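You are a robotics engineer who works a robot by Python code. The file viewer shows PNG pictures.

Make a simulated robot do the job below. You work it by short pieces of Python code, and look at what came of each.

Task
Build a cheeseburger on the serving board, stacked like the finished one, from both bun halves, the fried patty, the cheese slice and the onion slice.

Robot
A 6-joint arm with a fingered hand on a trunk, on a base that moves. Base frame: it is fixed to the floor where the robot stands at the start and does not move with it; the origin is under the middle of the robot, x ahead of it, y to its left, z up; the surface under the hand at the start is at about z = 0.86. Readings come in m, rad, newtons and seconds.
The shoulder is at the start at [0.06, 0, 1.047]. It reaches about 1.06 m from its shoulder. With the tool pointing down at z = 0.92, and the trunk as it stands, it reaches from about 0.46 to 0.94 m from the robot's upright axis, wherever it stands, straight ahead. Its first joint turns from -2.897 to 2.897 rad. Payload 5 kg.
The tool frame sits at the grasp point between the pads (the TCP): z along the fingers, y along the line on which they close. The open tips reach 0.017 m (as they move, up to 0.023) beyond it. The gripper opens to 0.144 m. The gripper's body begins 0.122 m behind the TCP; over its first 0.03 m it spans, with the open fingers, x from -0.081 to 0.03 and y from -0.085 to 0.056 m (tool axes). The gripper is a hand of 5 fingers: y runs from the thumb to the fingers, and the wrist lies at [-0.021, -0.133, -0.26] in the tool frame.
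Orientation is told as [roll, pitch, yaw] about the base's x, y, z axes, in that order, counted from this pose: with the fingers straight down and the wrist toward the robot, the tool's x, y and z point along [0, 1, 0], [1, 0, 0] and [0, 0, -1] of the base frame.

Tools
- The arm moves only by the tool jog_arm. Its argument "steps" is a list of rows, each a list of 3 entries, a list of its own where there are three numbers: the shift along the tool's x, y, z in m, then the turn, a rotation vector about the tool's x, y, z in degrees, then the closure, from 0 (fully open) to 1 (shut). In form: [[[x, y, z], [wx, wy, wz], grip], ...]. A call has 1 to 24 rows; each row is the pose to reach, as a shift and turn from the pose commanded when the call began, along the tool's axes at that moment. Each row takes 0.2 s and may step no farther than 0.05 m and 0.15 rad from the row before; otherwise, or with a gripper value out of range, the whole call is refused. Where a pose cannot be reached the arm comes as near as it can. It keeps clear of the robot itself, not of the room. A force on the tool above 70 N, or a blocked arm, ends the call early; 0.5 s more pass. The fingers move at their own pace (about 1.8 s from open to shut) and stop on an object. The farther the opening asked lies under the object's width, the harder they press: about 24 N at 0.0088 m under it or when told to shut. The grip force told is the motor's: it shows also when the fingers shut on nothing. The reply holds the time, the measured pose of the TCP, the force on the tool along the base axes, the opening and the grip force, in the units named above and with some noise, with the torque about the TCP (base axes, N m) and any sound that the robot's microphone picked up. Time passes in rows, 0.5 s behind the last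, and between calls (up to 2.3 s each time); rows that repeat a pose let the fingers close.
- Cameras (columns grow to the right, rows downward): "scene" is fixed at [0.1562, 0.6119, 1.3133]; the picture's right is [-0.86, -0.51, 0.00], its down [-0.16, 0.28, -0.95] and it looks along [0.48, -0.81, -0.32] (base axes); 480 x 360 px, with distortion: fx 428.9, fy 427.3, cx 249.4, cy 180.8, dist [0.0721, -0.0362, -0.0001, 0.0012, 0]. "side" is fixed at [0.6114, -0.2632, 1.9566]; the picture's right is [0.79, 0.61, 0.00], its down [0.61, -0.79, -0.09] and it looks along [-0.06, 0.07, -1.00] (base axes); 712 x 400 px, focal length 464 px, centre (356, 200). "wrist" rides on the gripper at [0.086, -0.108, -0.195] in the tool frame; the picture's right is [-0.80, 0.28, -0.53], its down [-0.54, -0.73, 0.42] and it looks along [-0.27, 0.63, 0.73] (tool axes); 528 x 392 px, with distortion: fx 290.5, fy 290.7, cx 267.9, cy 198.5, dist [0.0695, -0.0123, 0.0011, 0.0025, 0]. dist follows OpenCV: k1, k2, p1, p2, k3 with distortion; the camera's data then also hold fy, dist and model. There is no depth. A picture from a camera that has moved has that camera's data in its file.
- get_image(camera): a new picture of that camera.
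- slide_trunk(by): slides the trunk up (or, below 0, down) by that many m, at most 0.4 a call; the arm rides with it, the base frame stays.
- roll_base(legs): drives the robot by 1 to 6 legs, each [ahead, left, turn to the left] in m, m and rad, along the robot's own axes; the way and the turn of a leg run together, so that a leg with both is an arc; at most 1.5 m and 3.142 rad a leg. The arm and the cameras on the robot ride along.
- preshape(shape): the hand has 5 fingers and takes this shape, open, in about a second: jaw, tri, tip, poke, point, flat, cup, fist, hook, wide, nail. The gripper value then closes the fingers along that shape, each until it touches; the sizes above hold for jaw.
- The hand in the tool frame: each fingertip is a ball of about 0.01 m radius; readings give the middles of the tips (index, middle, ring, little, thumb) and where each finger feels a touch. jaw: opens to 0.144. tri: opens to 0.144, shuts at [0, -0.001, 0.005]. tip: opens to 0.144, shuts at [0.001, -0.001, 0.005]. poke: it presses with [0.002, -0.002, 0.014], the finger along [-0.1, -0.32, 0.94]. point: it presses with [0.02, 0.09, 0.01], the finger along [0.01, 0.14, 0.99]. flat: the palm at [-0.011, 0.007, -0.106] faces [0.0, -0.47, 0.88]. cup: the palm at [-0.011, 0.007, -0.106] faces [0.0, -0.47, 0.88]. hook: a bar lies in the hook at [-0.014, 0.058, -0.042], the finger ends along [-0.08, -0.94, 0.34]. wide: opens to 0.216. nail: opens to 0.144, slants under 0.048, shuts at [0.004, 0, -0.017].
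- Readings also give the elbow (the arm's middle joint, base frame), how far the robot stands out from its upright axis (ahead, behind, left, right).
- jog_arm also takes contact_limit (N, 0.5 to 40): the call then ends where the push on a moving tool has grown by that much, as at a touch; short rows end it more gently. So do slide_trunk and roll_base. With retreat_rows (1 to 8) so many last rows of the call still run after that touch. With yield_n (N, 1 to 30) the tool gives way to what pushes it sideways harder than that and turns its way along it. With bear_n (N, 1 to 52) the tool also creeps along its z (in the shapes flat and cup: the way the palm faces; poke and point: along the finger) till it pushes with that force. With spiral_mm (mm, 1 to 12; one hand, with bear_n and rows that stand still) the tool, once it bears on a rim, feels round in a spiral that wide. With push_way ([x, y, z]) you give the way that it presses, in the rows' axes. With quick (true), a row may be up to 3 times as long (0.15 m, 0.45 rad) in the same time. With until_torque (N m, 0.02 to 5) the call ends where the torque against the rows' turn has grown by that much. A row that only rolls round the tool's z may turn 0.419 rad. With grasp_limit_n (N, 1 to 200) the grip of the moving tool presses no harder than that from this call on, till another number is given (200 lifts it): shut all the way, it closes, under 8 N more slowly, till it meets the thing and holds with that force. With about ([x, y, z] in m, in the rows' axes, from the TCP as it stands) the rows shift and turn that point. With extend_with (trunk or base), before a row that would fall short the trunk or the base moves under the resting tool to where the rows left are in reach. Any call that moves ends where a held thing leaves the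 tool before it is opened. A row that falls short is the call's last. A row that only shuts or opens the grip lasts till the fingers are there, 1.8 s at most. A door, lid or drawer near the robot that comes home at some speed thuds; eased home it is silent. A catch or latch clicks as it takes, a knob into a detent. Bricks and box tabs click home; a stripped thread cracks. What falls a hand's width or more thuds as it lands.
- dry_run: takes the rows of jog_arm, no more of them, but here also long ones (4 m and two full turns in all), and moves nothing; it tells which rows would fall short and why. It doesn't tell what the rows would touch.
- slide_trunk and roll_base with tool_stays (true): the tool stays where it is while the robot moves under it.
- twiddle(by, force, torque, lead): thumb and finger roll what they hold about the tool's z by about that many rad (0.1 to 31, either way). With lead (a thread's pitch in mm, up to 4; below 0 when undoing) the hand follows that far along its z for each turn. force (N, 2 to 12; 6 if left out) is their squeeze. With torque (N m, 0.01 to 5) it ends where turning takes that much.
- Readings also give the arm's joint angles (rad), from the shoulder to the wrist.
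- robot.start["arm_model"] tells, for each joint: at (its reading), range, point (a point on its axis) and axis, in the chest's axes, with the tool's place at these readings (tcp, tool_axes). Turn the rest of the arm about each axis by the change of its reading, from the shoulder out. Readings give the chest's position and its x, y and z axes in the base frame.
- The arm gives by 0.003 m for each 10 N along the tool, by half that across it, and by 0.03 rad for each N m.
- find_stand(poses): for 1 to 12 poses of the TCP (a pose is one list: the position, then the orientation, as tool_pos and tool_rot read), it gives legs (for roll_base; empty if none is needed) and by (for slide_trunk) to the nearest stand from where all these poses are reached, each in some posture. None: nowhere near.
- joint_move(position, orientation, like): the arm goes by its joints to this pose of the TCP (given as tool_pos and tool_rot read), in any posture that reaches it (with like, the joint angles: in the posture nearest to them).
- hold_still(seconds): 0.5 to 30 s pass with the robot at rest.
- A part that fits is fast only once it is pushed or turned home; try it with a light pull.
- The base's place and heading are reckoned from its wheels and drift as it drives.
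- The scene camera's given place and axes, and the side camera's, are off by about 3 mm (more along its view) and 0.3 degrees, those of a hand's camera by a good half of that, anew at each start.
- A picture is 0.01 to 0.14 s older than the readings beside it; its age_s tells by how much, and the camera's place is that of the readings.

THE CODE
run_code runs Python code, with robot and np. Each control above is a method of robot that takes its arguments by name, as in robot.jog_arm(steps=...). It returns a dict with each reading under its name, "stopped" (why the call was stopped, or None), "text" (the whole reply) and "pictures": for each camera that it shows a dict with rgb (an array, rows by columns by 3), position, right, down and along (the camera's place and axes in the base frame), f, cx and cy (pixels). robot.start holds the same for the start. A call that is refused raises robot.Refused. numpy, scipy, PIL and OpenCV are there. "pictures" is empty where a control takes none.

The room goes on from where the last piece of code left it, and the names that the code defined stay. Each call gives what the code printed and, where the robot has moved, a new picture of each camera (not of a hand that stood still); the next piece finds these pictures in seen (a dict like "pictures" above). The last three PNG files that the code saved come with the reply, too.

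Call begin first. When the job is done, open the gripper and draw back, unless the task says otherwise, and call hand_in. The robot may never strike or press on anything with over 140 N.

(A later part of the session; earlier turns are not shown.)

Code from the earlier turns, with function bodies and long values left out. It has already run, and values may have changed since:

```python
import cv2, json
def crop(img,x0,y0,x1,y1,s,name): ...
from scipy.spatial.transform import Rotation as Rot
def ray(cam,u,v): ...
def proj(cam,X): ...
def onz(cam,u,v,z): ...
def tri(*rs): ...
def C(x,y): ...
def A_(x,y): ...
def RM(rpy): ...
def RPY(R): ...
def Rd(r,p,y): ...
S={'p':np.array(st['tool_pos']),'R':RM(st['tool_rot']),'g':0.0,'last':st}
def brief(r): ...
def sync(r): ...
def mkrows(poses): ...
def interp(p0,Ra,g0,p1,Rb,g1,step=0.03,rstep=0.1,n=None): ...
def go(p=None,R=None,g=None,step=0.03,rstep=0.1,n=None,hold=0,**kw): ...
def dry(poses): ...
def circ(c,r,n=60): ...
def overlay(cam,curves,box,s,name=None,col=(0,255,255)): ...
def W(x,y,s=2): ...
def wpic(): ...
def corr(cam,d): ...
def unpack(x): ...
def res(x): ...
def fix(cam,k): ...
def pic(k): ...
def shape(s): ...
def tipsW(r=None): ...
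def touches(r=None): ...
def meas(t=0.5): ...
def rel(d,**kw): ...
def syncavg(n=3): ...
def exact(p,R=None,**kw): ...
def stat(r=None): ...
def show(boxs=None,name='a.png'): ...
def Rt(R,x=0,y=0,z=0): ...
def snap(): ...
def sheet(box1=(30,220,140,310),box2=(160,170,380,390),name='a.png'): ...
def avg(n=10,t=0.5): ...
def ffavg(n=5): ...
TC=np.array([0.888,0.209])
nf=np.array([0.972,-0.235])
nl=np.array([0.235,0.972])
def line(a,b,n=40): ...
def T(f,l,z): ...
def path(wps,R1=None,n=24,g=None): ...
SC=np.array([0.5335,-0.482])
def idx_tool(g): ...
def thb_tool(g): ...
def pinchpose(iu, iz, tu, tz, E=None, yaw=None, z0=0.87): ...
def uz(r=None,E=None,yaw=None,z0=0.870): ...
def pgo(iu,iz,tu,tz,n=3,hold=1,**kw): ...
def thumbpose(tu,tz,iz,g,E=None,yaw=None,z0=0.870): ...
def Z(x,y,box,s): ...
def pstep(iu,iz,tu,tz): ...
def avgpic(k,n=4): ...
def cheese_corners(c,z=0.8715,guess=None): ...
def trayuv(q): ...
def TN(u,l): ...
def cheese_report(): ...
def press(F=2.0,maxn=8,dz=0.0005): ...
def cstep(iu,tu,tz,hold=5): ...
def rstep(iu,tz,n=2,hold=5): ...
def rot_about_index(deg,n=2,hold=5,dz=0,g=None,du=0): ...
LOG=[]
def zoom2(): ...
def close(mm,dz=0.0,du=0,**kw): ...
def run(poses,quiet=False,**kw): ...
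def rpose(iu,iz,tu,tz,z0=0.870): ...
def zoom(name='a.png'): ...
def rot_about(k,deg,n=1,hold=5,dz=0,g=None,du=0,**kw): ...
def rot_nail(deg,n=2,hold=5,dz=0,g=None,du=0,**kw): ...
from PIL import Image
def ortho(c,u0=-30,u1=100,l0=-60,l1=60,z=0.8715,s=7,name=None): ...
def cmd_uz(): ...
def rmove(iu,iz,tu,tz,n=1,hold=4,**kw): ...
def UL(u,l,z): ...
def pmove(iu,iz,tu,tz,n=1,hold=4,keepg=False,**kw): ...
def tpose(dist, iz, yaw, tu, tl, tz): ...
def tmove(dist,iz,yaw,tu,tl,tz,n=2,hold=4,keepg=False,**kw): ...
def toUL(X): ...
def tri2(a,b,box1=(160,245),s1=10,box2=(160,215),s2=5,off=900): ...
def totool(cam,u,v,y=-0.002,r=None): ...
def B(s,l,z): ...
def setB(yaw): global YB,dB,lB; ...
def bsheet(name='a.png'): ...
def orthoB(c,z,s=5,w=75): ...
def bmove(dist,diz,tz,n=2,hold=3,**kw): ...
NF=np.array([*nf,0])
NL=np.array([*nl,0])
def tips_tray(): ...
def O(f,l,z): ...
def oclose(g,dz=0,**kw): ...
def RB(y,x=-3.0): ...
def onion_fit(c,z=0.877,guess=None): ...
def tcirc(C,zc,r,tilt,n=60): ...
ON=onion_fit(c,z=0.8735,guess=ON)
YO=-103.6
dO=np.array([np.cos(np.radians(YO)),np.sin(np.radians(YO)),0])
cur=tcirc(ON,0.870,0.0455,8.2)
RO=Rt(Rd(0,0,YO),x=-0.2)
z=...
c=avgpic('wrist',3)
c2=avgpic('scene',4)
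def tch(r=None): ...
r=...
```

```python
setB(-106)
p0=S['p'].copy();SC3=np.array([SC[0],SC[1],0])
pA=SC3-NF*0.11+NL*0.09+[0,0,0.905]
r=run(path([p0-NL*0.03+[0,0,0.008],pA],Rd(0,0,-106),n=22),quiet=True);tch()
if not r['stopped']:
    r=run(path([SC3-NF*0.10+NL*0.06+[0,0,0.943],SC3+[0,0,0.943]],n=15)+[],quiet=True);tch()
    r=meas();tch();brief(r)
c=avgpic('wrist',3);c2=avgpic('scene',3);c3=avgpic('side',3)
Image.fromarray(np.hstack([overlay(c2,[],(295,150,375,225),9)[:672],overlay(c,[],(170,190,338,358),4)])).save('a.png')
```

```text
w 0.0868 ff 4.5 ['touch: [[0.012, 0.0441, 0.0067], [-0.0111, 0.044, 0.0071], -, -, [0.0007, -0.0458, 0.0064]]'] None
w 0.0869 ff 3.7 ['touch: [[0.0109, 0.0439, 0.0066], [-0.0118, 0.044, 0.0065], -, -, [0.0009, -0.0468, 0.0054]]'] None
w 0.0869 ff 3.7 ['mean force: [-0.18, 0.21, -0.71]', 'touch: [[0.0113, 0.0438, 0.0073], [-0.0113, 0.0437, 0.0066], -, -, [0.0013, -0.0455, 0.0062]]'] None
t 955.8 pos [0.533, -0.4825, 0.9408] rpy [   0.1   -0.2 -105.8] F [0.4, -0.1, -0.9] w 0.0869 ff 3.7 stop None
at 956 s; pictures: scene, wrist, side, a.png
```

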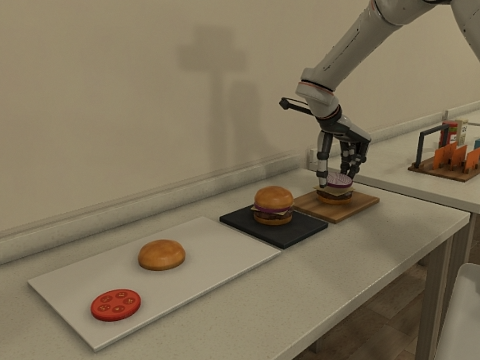

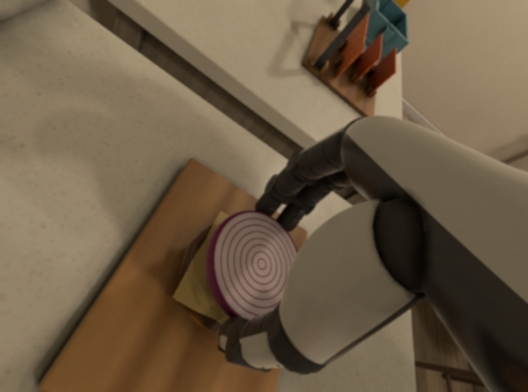

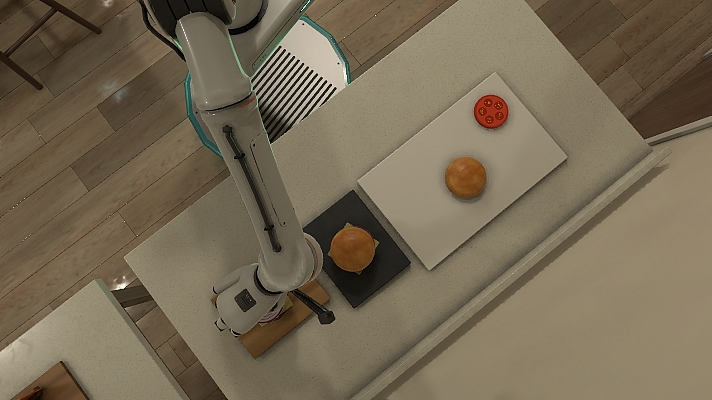

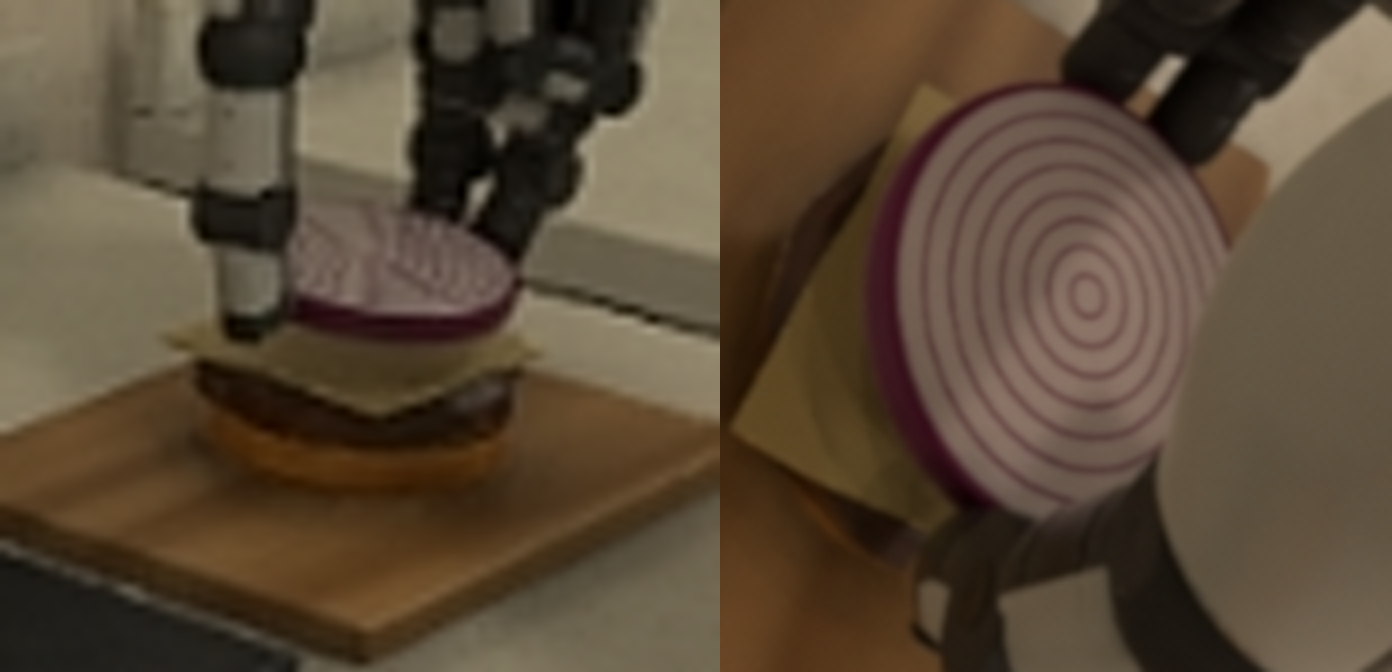

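```python
from scipy.optimize import least_squares
r=S['last'];Rm=RM(r['tool_rot']);pm=np.array(r['tool_pos'])
im=c['rgb'].astype(float)
pale=((im[...,1]>0.68*im[...,0])&(im[...,2]>0.62*im[...,0])&(im[...,0]>70)).astype(np.uint8)
# radial search for the inner edge of the dark rim on the top face
cen=np.array([170+(1087-720+.5)/4-.5,190+(296+.5)/4-.5]);pts=[]
for a in np.radians(np.arange(110,345,6)):
    d=np.array([np.cos(a),np.sin(a)]);ts=np.arange(20,70,0.25)
    g_=cv2.remap(im[...,1].astype(np.float32),(cen[0]+d[0]*ts).astype(np.float32)[None],(cen[1]+d[1]*ts).astype(np.float32)[None],cv2.INTER_LINEAR)[0]
    k=np.argmax(g_<45)
    if k>0: pts.append(cen+d*ts[k])
pts=np.array(pts)
def face(q):
    Rf=Rm@Rot.from_rotvec([q[3],q[4],0]).as_matrix();C=pm+Rm@q[:3];return C,Rf
def res(q):
    C,Rf=face(q);out=[]
    for u,v in list(pts)+[cen]:
        o,d=ray(c,u,v);X=o+d*((C-o)@Rf[:,2])/(d@Rf[:,2]);out.append(X-C)
    out=np.array(out);return np.r_[np.linalg.norm(out[:-1],axis=1)-q[5],3*out[-1],0.5*(q[2]-0.005)]
s=least_squares(res,[0,0,0.005,0,0,0.0435],loss='soft_l1',f_scale=0.0005);print(np.round(s.x[[0,1,2,5]]*1000,1),np.degrees(s.x[3:5]),np.abs(s.fun).mean())
C,Rf=face(s.x);a=np.linspace(0,2*np.pi,50)
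cur=[C+h*Rf[:,2]+0.0455*(np.outer(np.cos(a),Rf[:,0])+np.outer(np.sin(a),Rf[:,1])) for h in (0,0.007)]
print('normal',-Rf[:,2],C)
Image.fromarray(np.hstack([overlay(c2,cur,(295,150,375,225),9)[:672],overlay(c,cur,(170,190,338,358),4)])).save('a.png')
```

```text
[-2.4  1.1  4.9 44.5] [-0.0352  7.8538] 0.00033649590023509683
normal [-0.1315  0.0409  0.9905] [ 0.5304 -0.4829  0.9359]
at 956 s; pictures: a.png
```

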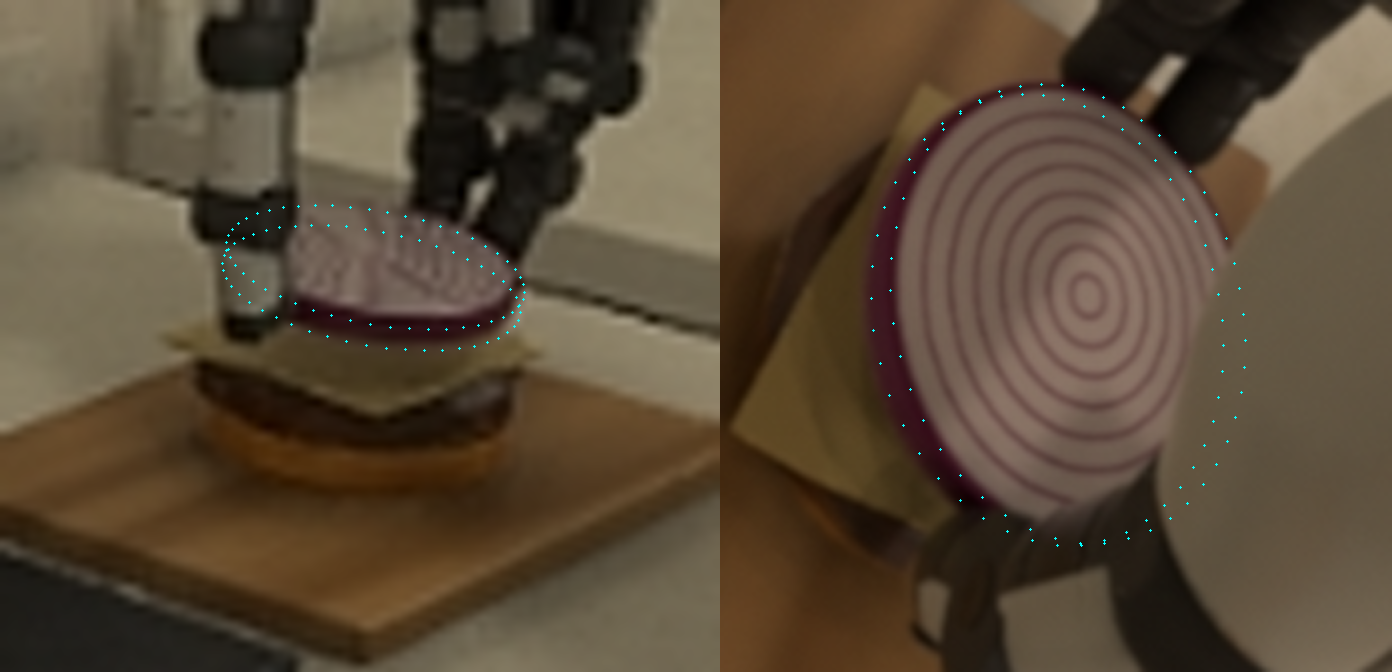

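```python
RP=Rt(Rd(0,0,-106),y=-7.0);offs=np.array([-0.0015,0.0007,0.012])
def PP(zb): return np.array([0.5342,-0.4808,zb])-RP@offs
r=go(PP(0.920),RP,n=5,hold=4,quiet=True);tch();print(r['tool_pos'],PP(0.920))
for zb in (0.916,0.914,0.9125,0.911,0.9095,0.908,0.9065):
    r=go(PP(zb),n=1,hold=5,quiet=True);print(zb,r['tool_pos']);tch()
    if r['stopped'] or r['mean force'][2]>0.0: break
c=avgpic('wrist',3);c2=avgpic('scene',3);c3=avgpic('side',3)
Image.fromarray(np.hstack([overlay(c2,[],(295,150,375,225),9)[:672],overlay(c,[],(170,190,338,358),4)])).save('a.png')
```

```text
w 0.0868 ff 4.0 ['mean force: [0.04, 0.1, -0.32]', 'touch: [[0.0111, 0.044, 0.0067], [-0.0111, 0.0448, 0.0071], -, -, [0.0011, -0.0467, 0.0066]]'] None
[0.537, -0.4817, 0.9302] [ 0.5372 -0.4809  0.9317]
0.916 [0.5381, -0.4815, 0.9273]
w 0.0868 ff 3.9 ['mean force: [0.28, 0.14, -0.87]', 'touch: [[0.0117, 0.0451, 0.0069], [-0.011, 0.0447, 0.0066], -, -, [0.0004, -0.0448, 0.0062]]'] None
0.914 [0.5366, -0.4816, 0.9245]
w 0.0868 ff 4.5 ['mean force: [0.29, 0.27, -0.35]', 'touch: [[0.0107, 0.0437, 0.0066], [-0.0111, 0.0438, 0.0067], -, -, [0.0008, -0.045, 0.006]]'] None
0.9125 [0.5378, -0.4809, 0.9225]
w 0.0868 ff 4.2 ['mean force: [-0.13, -0.17, -0.09]', 'touch: [[0.0111, 0.0438, 0.0066], [-0.011, 0.0442, 0.0075], -, -, [0.0011, -0.0452, 0.0062]]'] None
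0.911 [0.5371, -0.4821, 0.9225]
w 0.0868 ff 4.0 ['mean force: [0.06, 0.34, 1.18]', 'touch: [[0.0105, 0.0442, 0.0069], [-0.0112, 0.0443, 0.0068], -, -, [0.0003, -0.0457, 0.0052]]'] None
at 963 s; pictures: scene, wrist, side, a.png
```

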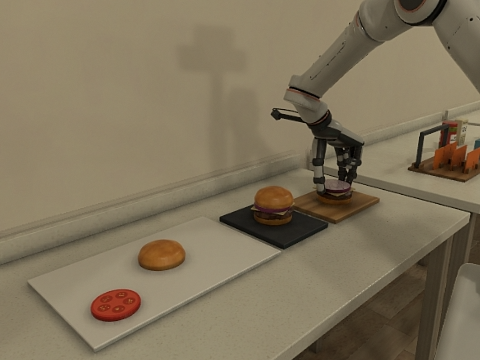

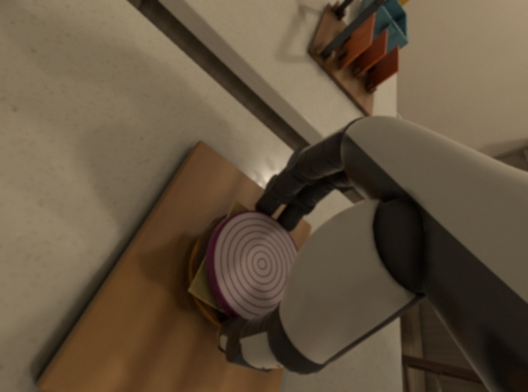

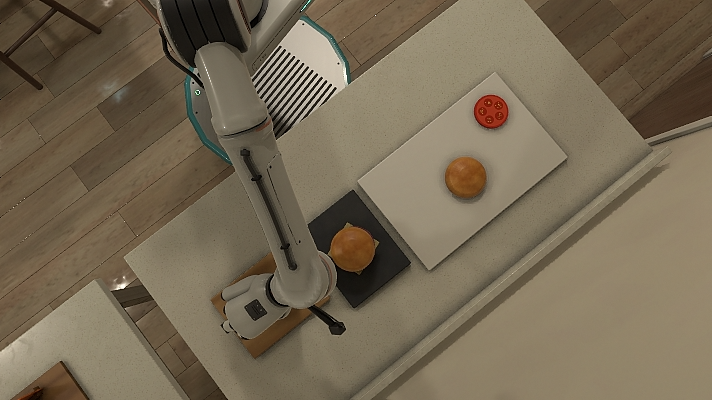

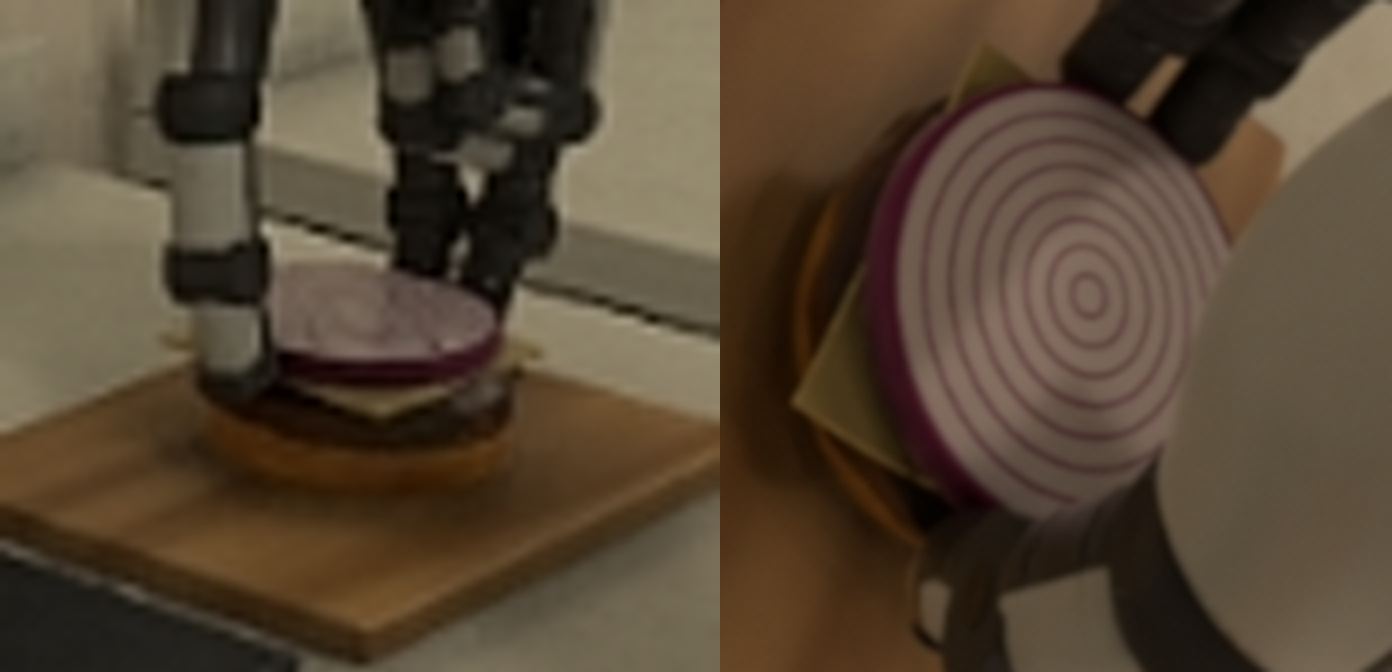

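```python
r=go(S['p']+[0,0,0.0005],g=0.36,n=2,hold=3,quiet=True);tch()
r=go(g=0.24,n=3,hold=2,quiet=True);tch()
go(S['p']+[0,0,0.05],n=6,quiet=True)
go(S['p']+[0,0,0.05],Rd(0,0,-100),n=4,hold=1,quiet=True)
run(path([[0.58,-0.3,1.05],[0.68,-0.02,1.02]],Rd(0,0,-60),n=20))
c=avgpic('wrist',3);c2=avgpic('scene',4);c3=avgpic('side',4)
setB(-8)
Image.fromarray(np.hstack([overlay(c2,[],(240,165,390,245),9)[:720],cv2.resize(orthoB(c3,0.915),(720,720))])).save('a.png')
```

```text
w 0.0936 ff 0.1 ['mean force: [0.02, 0.6, -0.47]'] None
w 0.1112 ff 0.1 ['mean force: [-0.2, 0.19, -0.02]'] None
t 974.2 pos [0.6794, -0.0201, 1.0192] rpy [ -0.3   0.1 -60. ] F [-0.6, 0.3, -0.1] w 0.1112 ff 0.2 stop None
at 974 s; pictures: scene, wrist, side
```

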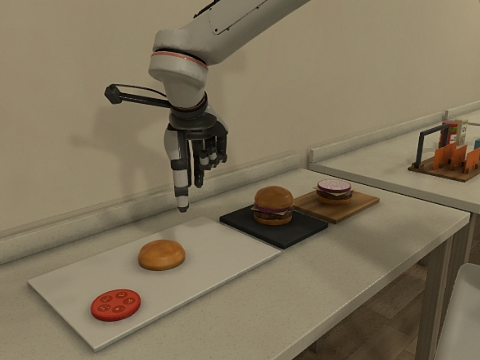

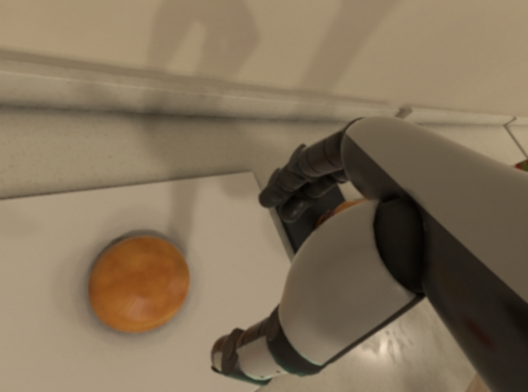

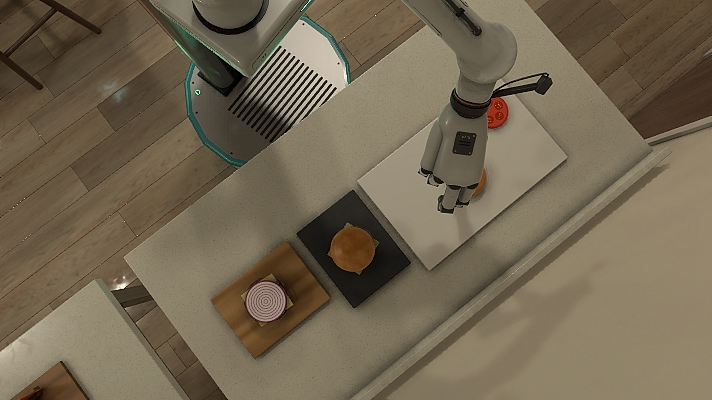

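```python
Image.fromarray(np.hstack([overlay(c2,[],(240,165,390,245),9)[:720],cv2.resize(orthoB(c3,0.915),(720,720))])).save('s1.png')
TB=np.array([0.7235,0.0175])
cur=[circ([*TB,z],r_) for z,r_ in ((0.870,0.046),(0.880,0.048),(0.895,0.038),(0.905,0.01))]
q=proj(c,np.array([[*TB,0.885]]))[0].astype(int)
Image.fromarray(np.hstack([overlay(c2,cur,(128,225,198,285),12),overlay(c,cur,(q[0]-72,q[1]-72,q[0]+72,q[1]+72),5)])).save('s2.png')
Image.fromarray(overlay(c2,[],(128,225,198,285),12)).save('s3.png')
```

```text
at 974 s; pictures: s2.png, s3.png
```

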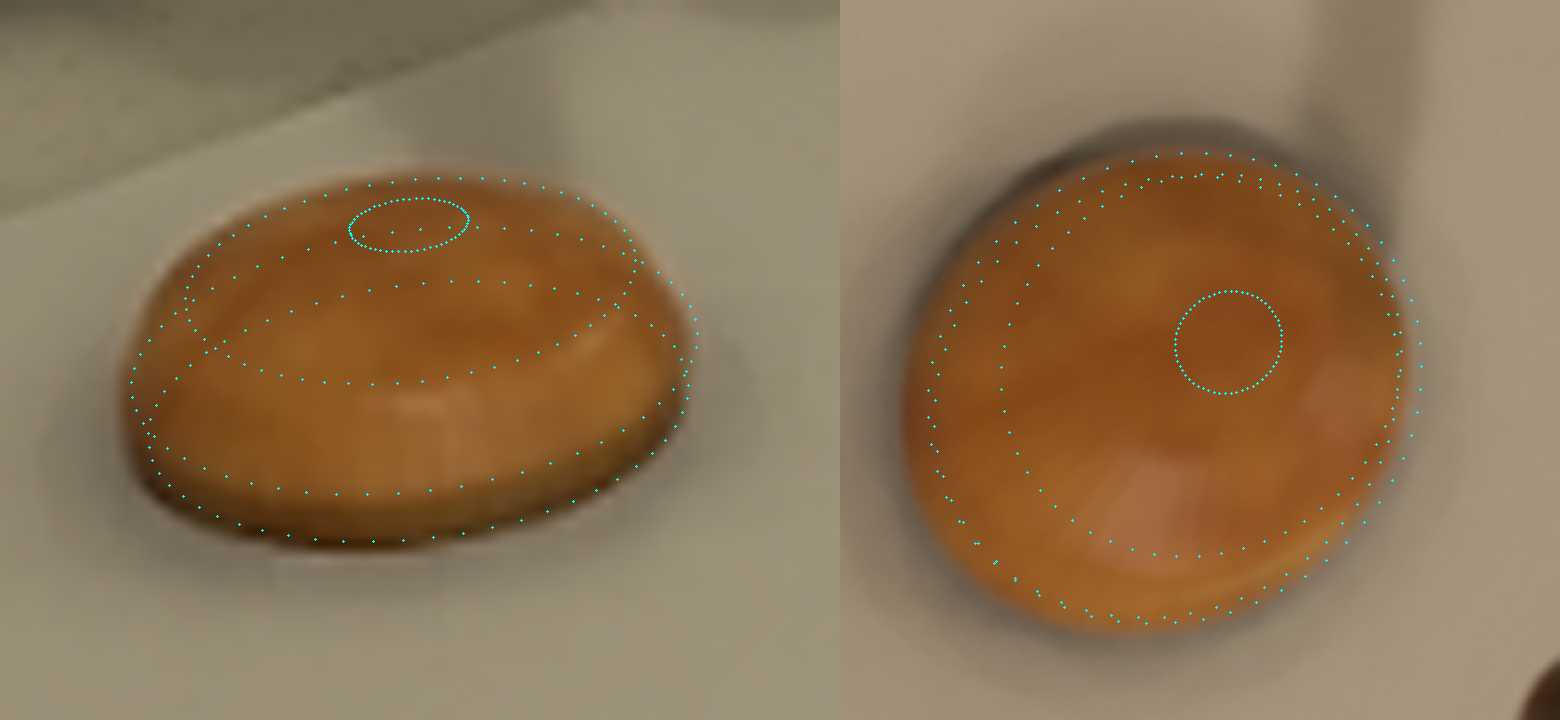

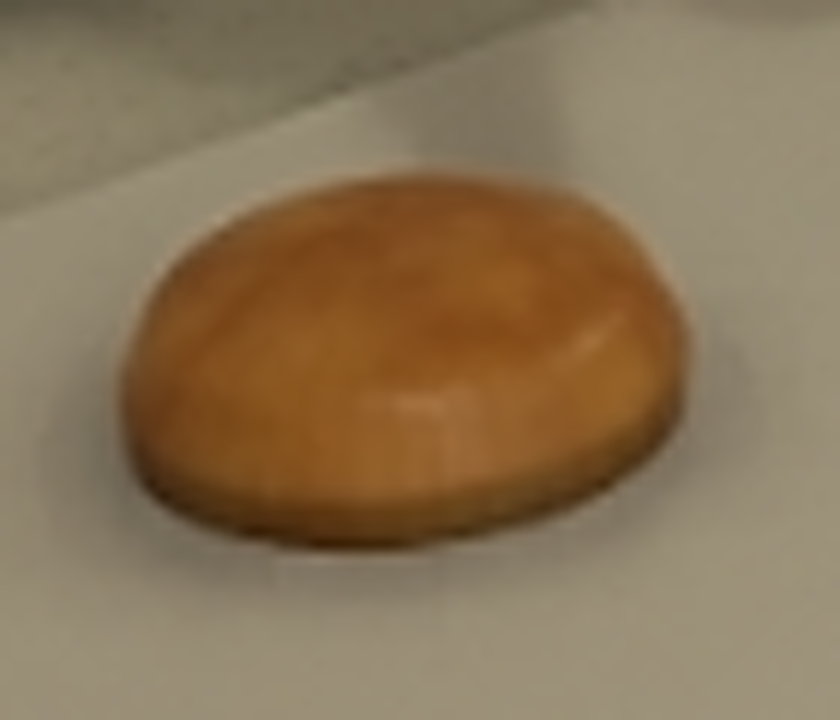

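```python
Image.fromarray(np.hstack([overlay(c2,[],(240,165,390,245),9)[:720],cv2.resize(orthoB(c3,0.915),(720,720))])).save('a.png')
TB=np.array([0.7255,0.020]);TBe=TC-0.026*nf-0.020*nl;print(TBe,trayuv(TB),trayuv(TBe))
R105=Rd(0,0,-103)
dry([([*TB,0.96],R105),([*TB,0.889],R105),([*(TB+TBe)/2,0.889],R105),([*TBe,0.889],R105),([*TBe,0.94],R105),([*TBe,0.94],Rd(0,0,-52)),([*TBe,0.877],Rd(0,0,-52))])
go([*TB,0.97],R105,g=0.15,hold=1,quiet=True);exact([*TB,0.925])
c=avgpic('wrist',3);c2=avgpic('scene',3)
cur=[circ([*TB,z],r_) for z,r_ in ((0.870,0.046),(0.879,0.0485))]
Image.fromarray(np.hstack([overlay(c2,cur,(118,205,208,285),9),overlay(c,cur,(140,180,320,360),4)])).save('b.png')
```

```text
[0.858  0.1957] [[ 0.1536 -0.2226]] [[ 0.2412 -0.0207]]
would fall short: row 3, 4, 5, 6 (row 3: the arm is stretched; short by 0.01 m and 0.0 rad; another posture of the arm reaches the last pose; with extend_with the robot looks for a place from which the rows are in reach)
fingertips at the last pose, as now bent (base frame): [[0.906, 0.153, 0.87], [0.887, 0.138, 0.87], [0.823, 0.182, 0.954], [0.809, 0.174, 0.964], [0.816, 0.248, 0.871]]
t 979.5 pos [0.7268, 0.0189, 0.9242] rpy [   0.2    0.  -103. ] F [0.8, -0.7, -0.4] w 0.1236 ff 0.1 stop None
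at 980 s; pictures: scene, wrist, side, b.png
```

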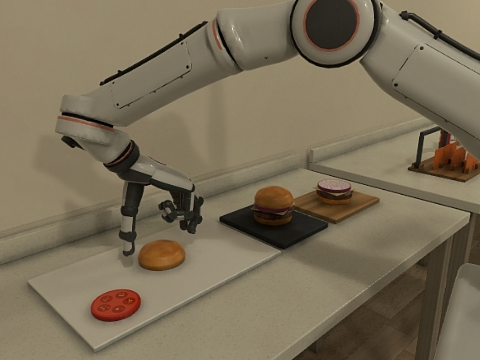

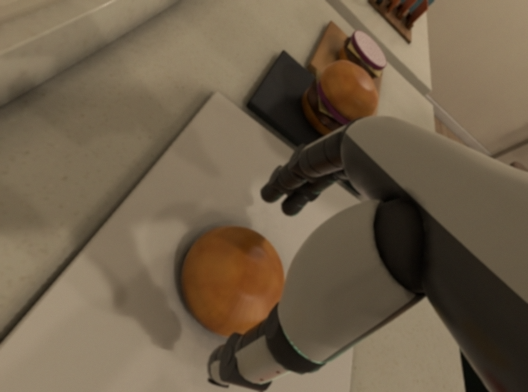

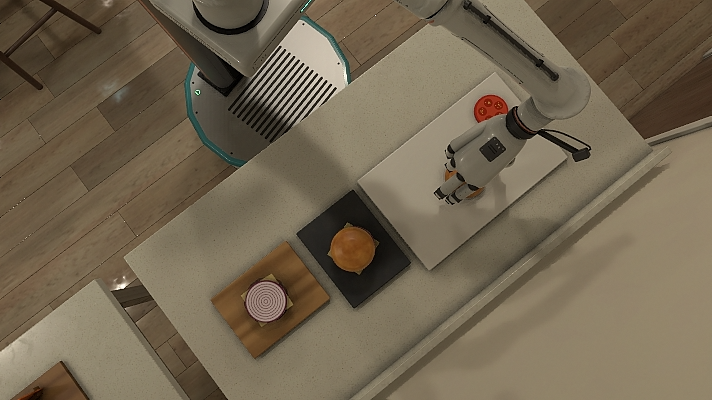

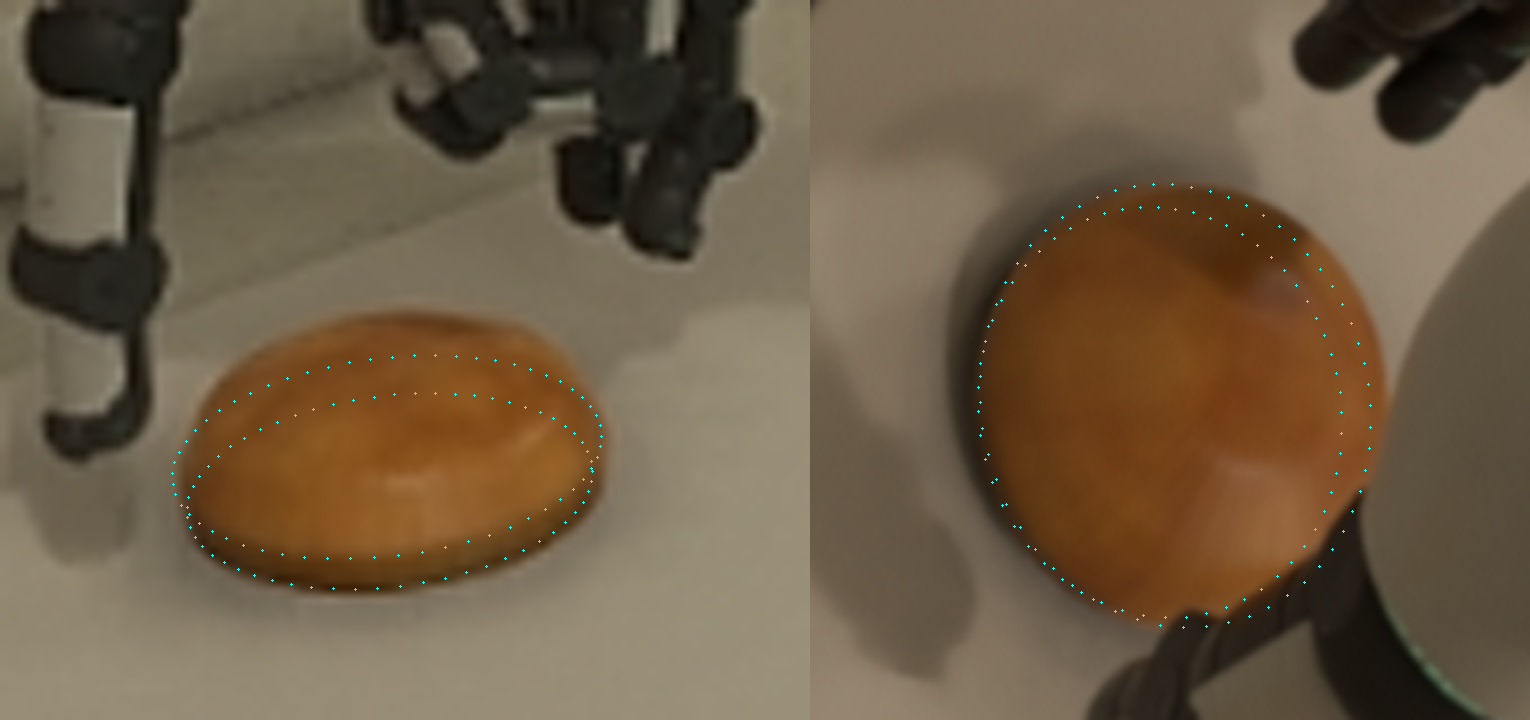

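```python
TB=np.array([0.7245,0.0195])
def slide_pose(t,z=0.8885): return np.array([*(TB+(TBe-TB)*t),z]),Rd(0,0,-88+36*t)
dry([slide_pose(t) for t in (0,0.25,0.5,0.75,1)])
p,R=slide_pose(0)
go(p+[0,0,0.03],R,hold=1,quiet=True);exact(p+[0,0,0.008])
r=go(p,n=3,hold=4,quiet=True);print(tips_tray(),touches())
LOG.clear()
r=go(g=0.32,n=3,hold=3,quiet=True,grasp_limit_n=1.5);tch();snap()
r=go(g=0.385,n=2,hold=4,quiet=True);tch();stat();snap()
sheet(box1=(118,205,208,285),box2=(140,170,340,380))
```

```text
every row is in reach
fingertips at the last pose, as now bent (base frame): [[0.912, 0.147, 0.881], [0.892, 0.132, 0.881], [0.824, 0.182, 0.965], [0.81, 0.173, 0.975], [0.813, 0.252, 0.883]]
t 983.6 pos [0.7236, 0.0193, 0.8976] rpy [  0.1   0.1 -87.8] F [0.5, -0.6, -0.1] w 0.1236 ff 0.1 stop None
[[184.0, -288.2, 12.8], [160.1, -294.6, 13.0], [134.0, -153.5, 15.2]] ['mean force: [-0.08, -0.11, 0.07]']
w 0.0976 ff 0.1 ['mean force: [0.03, 0.08, 0.06]'] None
w 0.088 ff 0.6 ['mean force: [0.01, -0.04, 0.07]'] None
w 0.088 ff 0.6 ['mean force: [0.01, -0.04, 0.07]'] [[11.8, 55.9, 6.2], [-13.2, 55.1, 5.6], [0.2, -53.5, 4.1]]
at 991 s; pictures: scene, wrist, side, a.png
```

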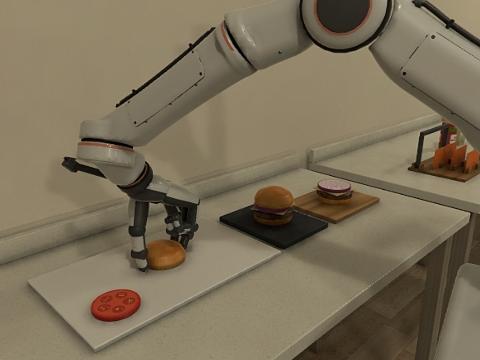

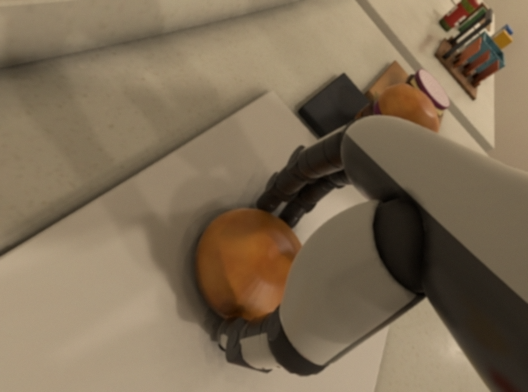

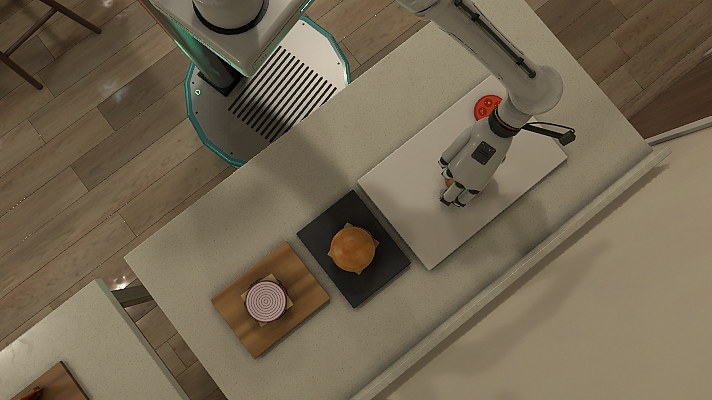

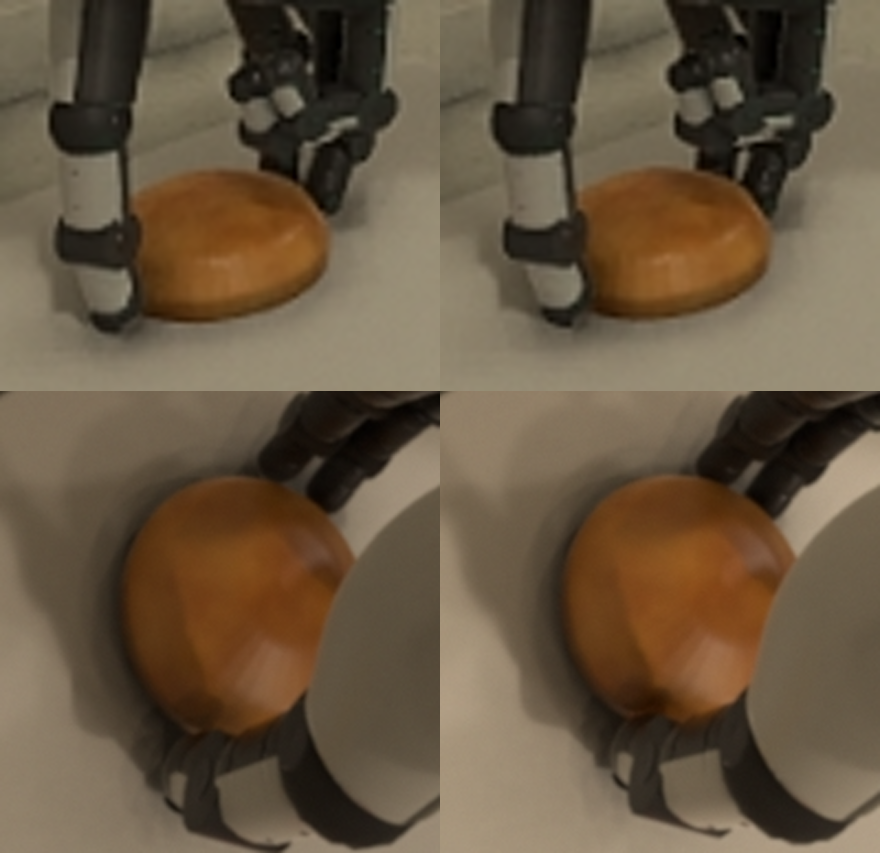

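```python
LOG.clear()
def slide(t0,t1,n):
    ps=[(*slide_pose(t0+(t1-t0)*(i+1)/n),S['g']) for i in range(n)]
    r=run(ps+[ps[-1]]*2,quiet=True);tch();snap();return r
slide(0,0.15,5);slide(0.15,0.35,6);slide(0.35,0.55,6)
sheet(box1=(60,205,200,295),box2=(140,170,340,380))
```

```text
w 0.088 ff 0.6 ['mean force: [-0.15, -0.09, 0.31]'] None
w 0.0879 ff 0.2 ['mean force: [0.04, 0.73, 0.08]'] None
w 0.0879 ff 0.6 ['mean force: [-0.06, -0.08, -0.23]'] None
at 996 s; pictures: scene, wrist, side, a.png
```

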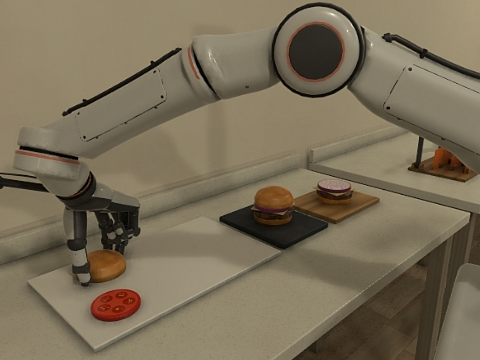

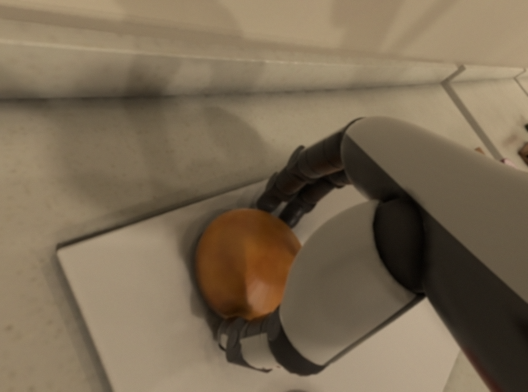

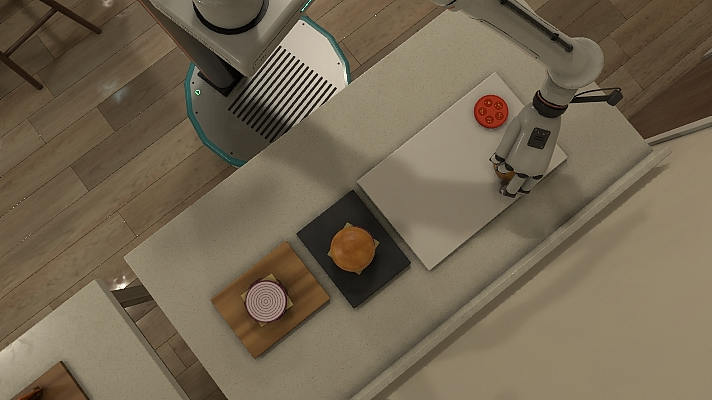

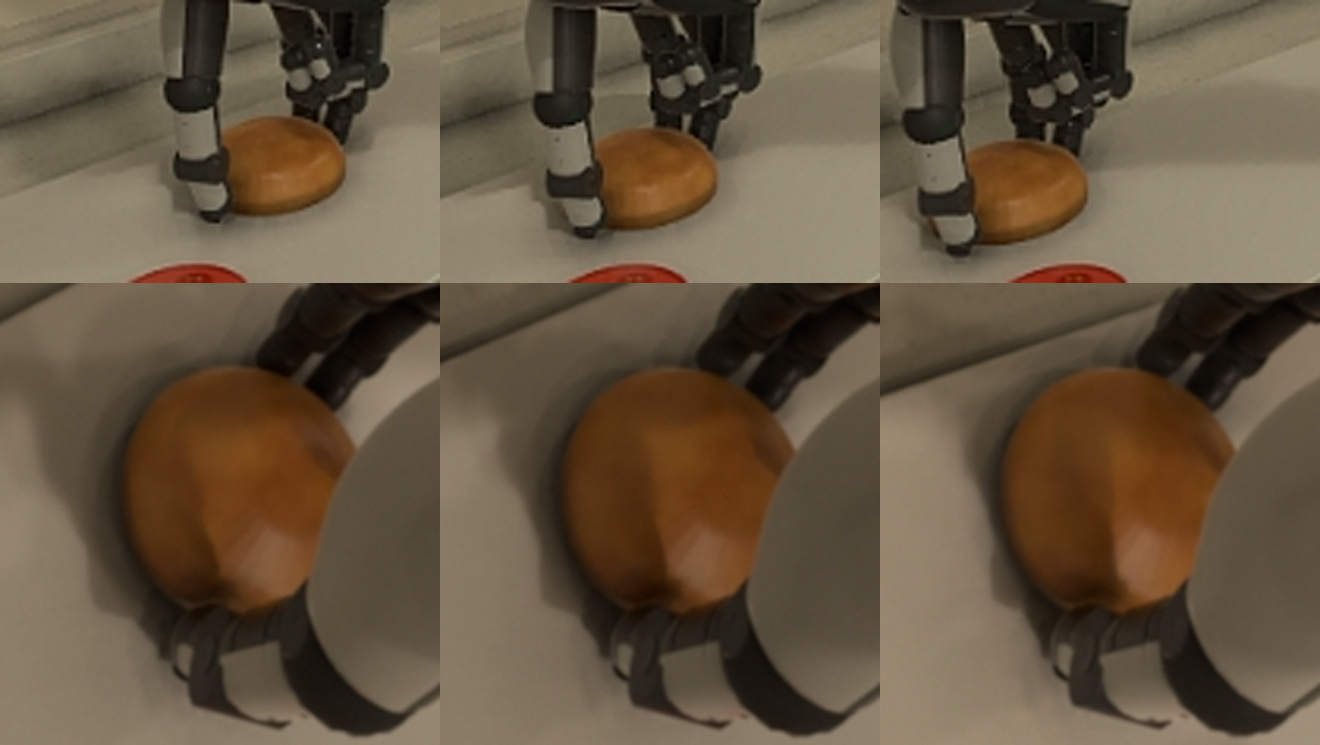

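```python
LOG.clear()
slide(0.55,0.8,7);slide(0.8,1.0,7)
r=go(g=0.22,n=3,hold=3,quiet=True);tch();print(tips_tray(),r['joint angles'])
c=avgpic('wrist',3);c2=avgpic('scene',3)
cur=[circ([*TBe,z],r_) for z,r_ in ((0.870,0.046),(0.879,0.0485))]+[np.array([T(-t,0,.87) for t in np.arange(0,0.12,0.005)]),np.array([T(0,-t,.87) for t in np.arange(0,0.12,0.005)])]
Image.fromarray(np.hstack([overlay(c2,cur,(5,230,115,310),9),overlay(c,cur,(140,170,340,370),3.6)])).save('b.png')
```

```text
w 0.0879 ff 0.4 ['mean force: [-0.34, -0.18, -0.05]'] None
w 0.0873 ff 0.9 ['mean force: [0.44, 0.39, -0.41]'] None
w 0.1119 ff 0.1 ['mean force: [-0.13, -0.22, -0.07]'] None
[[300.2, -51.4, 11.3], [284.3, -71.7, 10.7], [188.4, 20.7, 12.9]] [-0.393, 1.237, 0.0, 0.613, -1.082, 1.401, 1.136]
at 1002 s; pictures: scene, wrist, side, b.png
```

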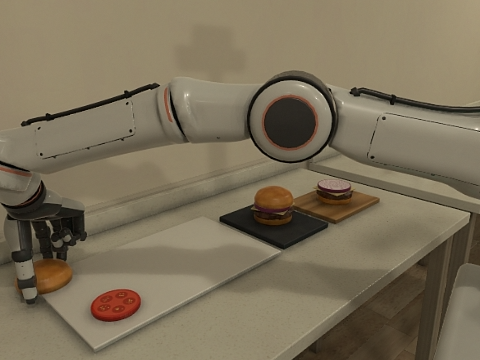

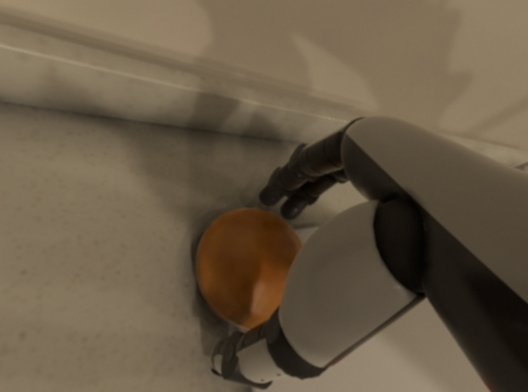

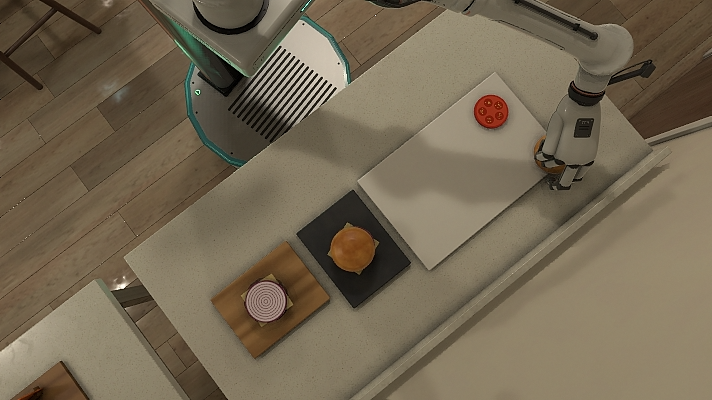

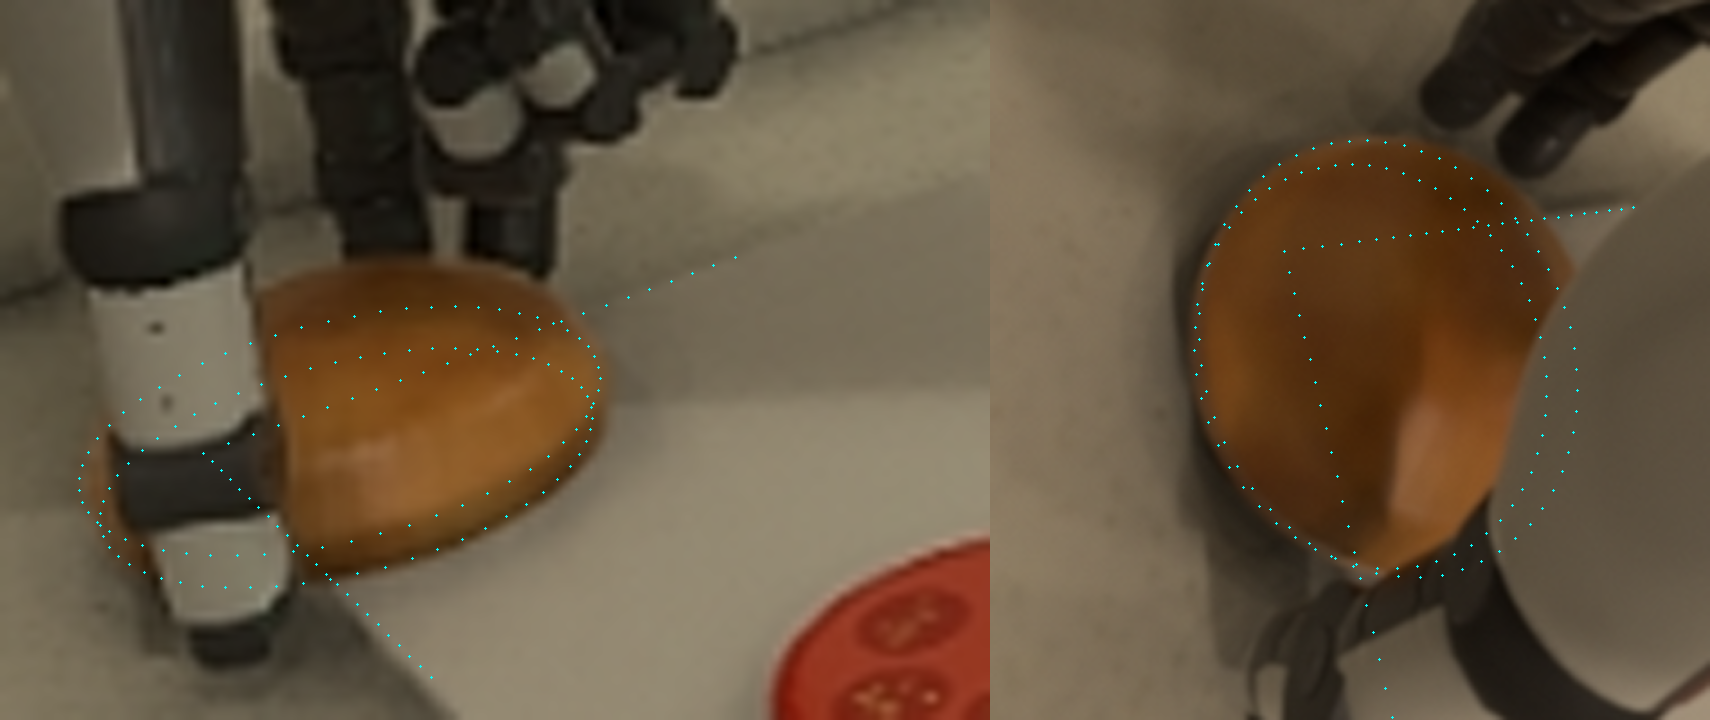

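```python
r=go(g=0.375,n=3,hold=3,quiet=True);tch()
TBg=TC-0.0195*nf-0.0165*nl
RG=Rt(Rd(0,0,-50),x=-0.3)
r=go([*TBg,0.8885],RG,n=4,hold=3,quiet=True);tch()
r=go(g=0.25,n=3,hold=2,quiet=True);print(tips_tray())
for z in (0.882,0.8795,0.878,0.877,0.876):
    r=go([*TBg,z],n=2,hold=4,quiet=True);print(z,tips_tray(),touches())
    if r['mean force'][2]>0.7: break
zG=z
c=avgpic('wrist',3);c2=avgpic('scene',3)
cur=[circ([*TBg,z],r_) for z,r_ in ((0.870,0.046),(0.879,0.0485))]
Image.fromarray(np.hstack([overlay(c2,cur,(0,235,110,315),9),overlay(c,cur,(150,170,350,370),3.6)])).save('b.png')
```

```text
w 0.0892 ff 1.0 ['mean force: [-0.15, -0.13, 0.04]'] None
w 0.0891 ff 0.4 ['mean force: [0.25, 0.41, -0.08]'] None
[[307.0, -45.3, 12.4], [293.2, -64.8, 13.9], [195.9, 21.5, 12.8]]
0.882 [[306.5, -45.9, 5.3], [292.8, -65.4, 6.8], [195.4, 20.8, 5.7]] ['mean force: [0.02, -0.26, 0.1]']
0.8795 [[306.7, -44.4, 2.1], [292.9, -63.9, 3.6], [195.6, 22.3, 2.5]] ['mean force: [-0.38, 0.06, -0.04]']
0.878 [[306.4, -45.7, 1.3], [292.6, -65.2, 2.8], [195.3, 21.0, 1.7]] ['mean force: [0.12, 0.05, -0.13]']
0.877 [[306.8, -45.9, 1.0], [293.1, -65.4, 2.5], [194.1, 21.0, 1.6]] ['mean force: [-0.16, -0.3, 1.21]', 'touch: [-, [-0.0167, 0.0647, 0.0171], -, -, -]']
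at 1013 s; pictures: scene, wrist, side, b.png
```

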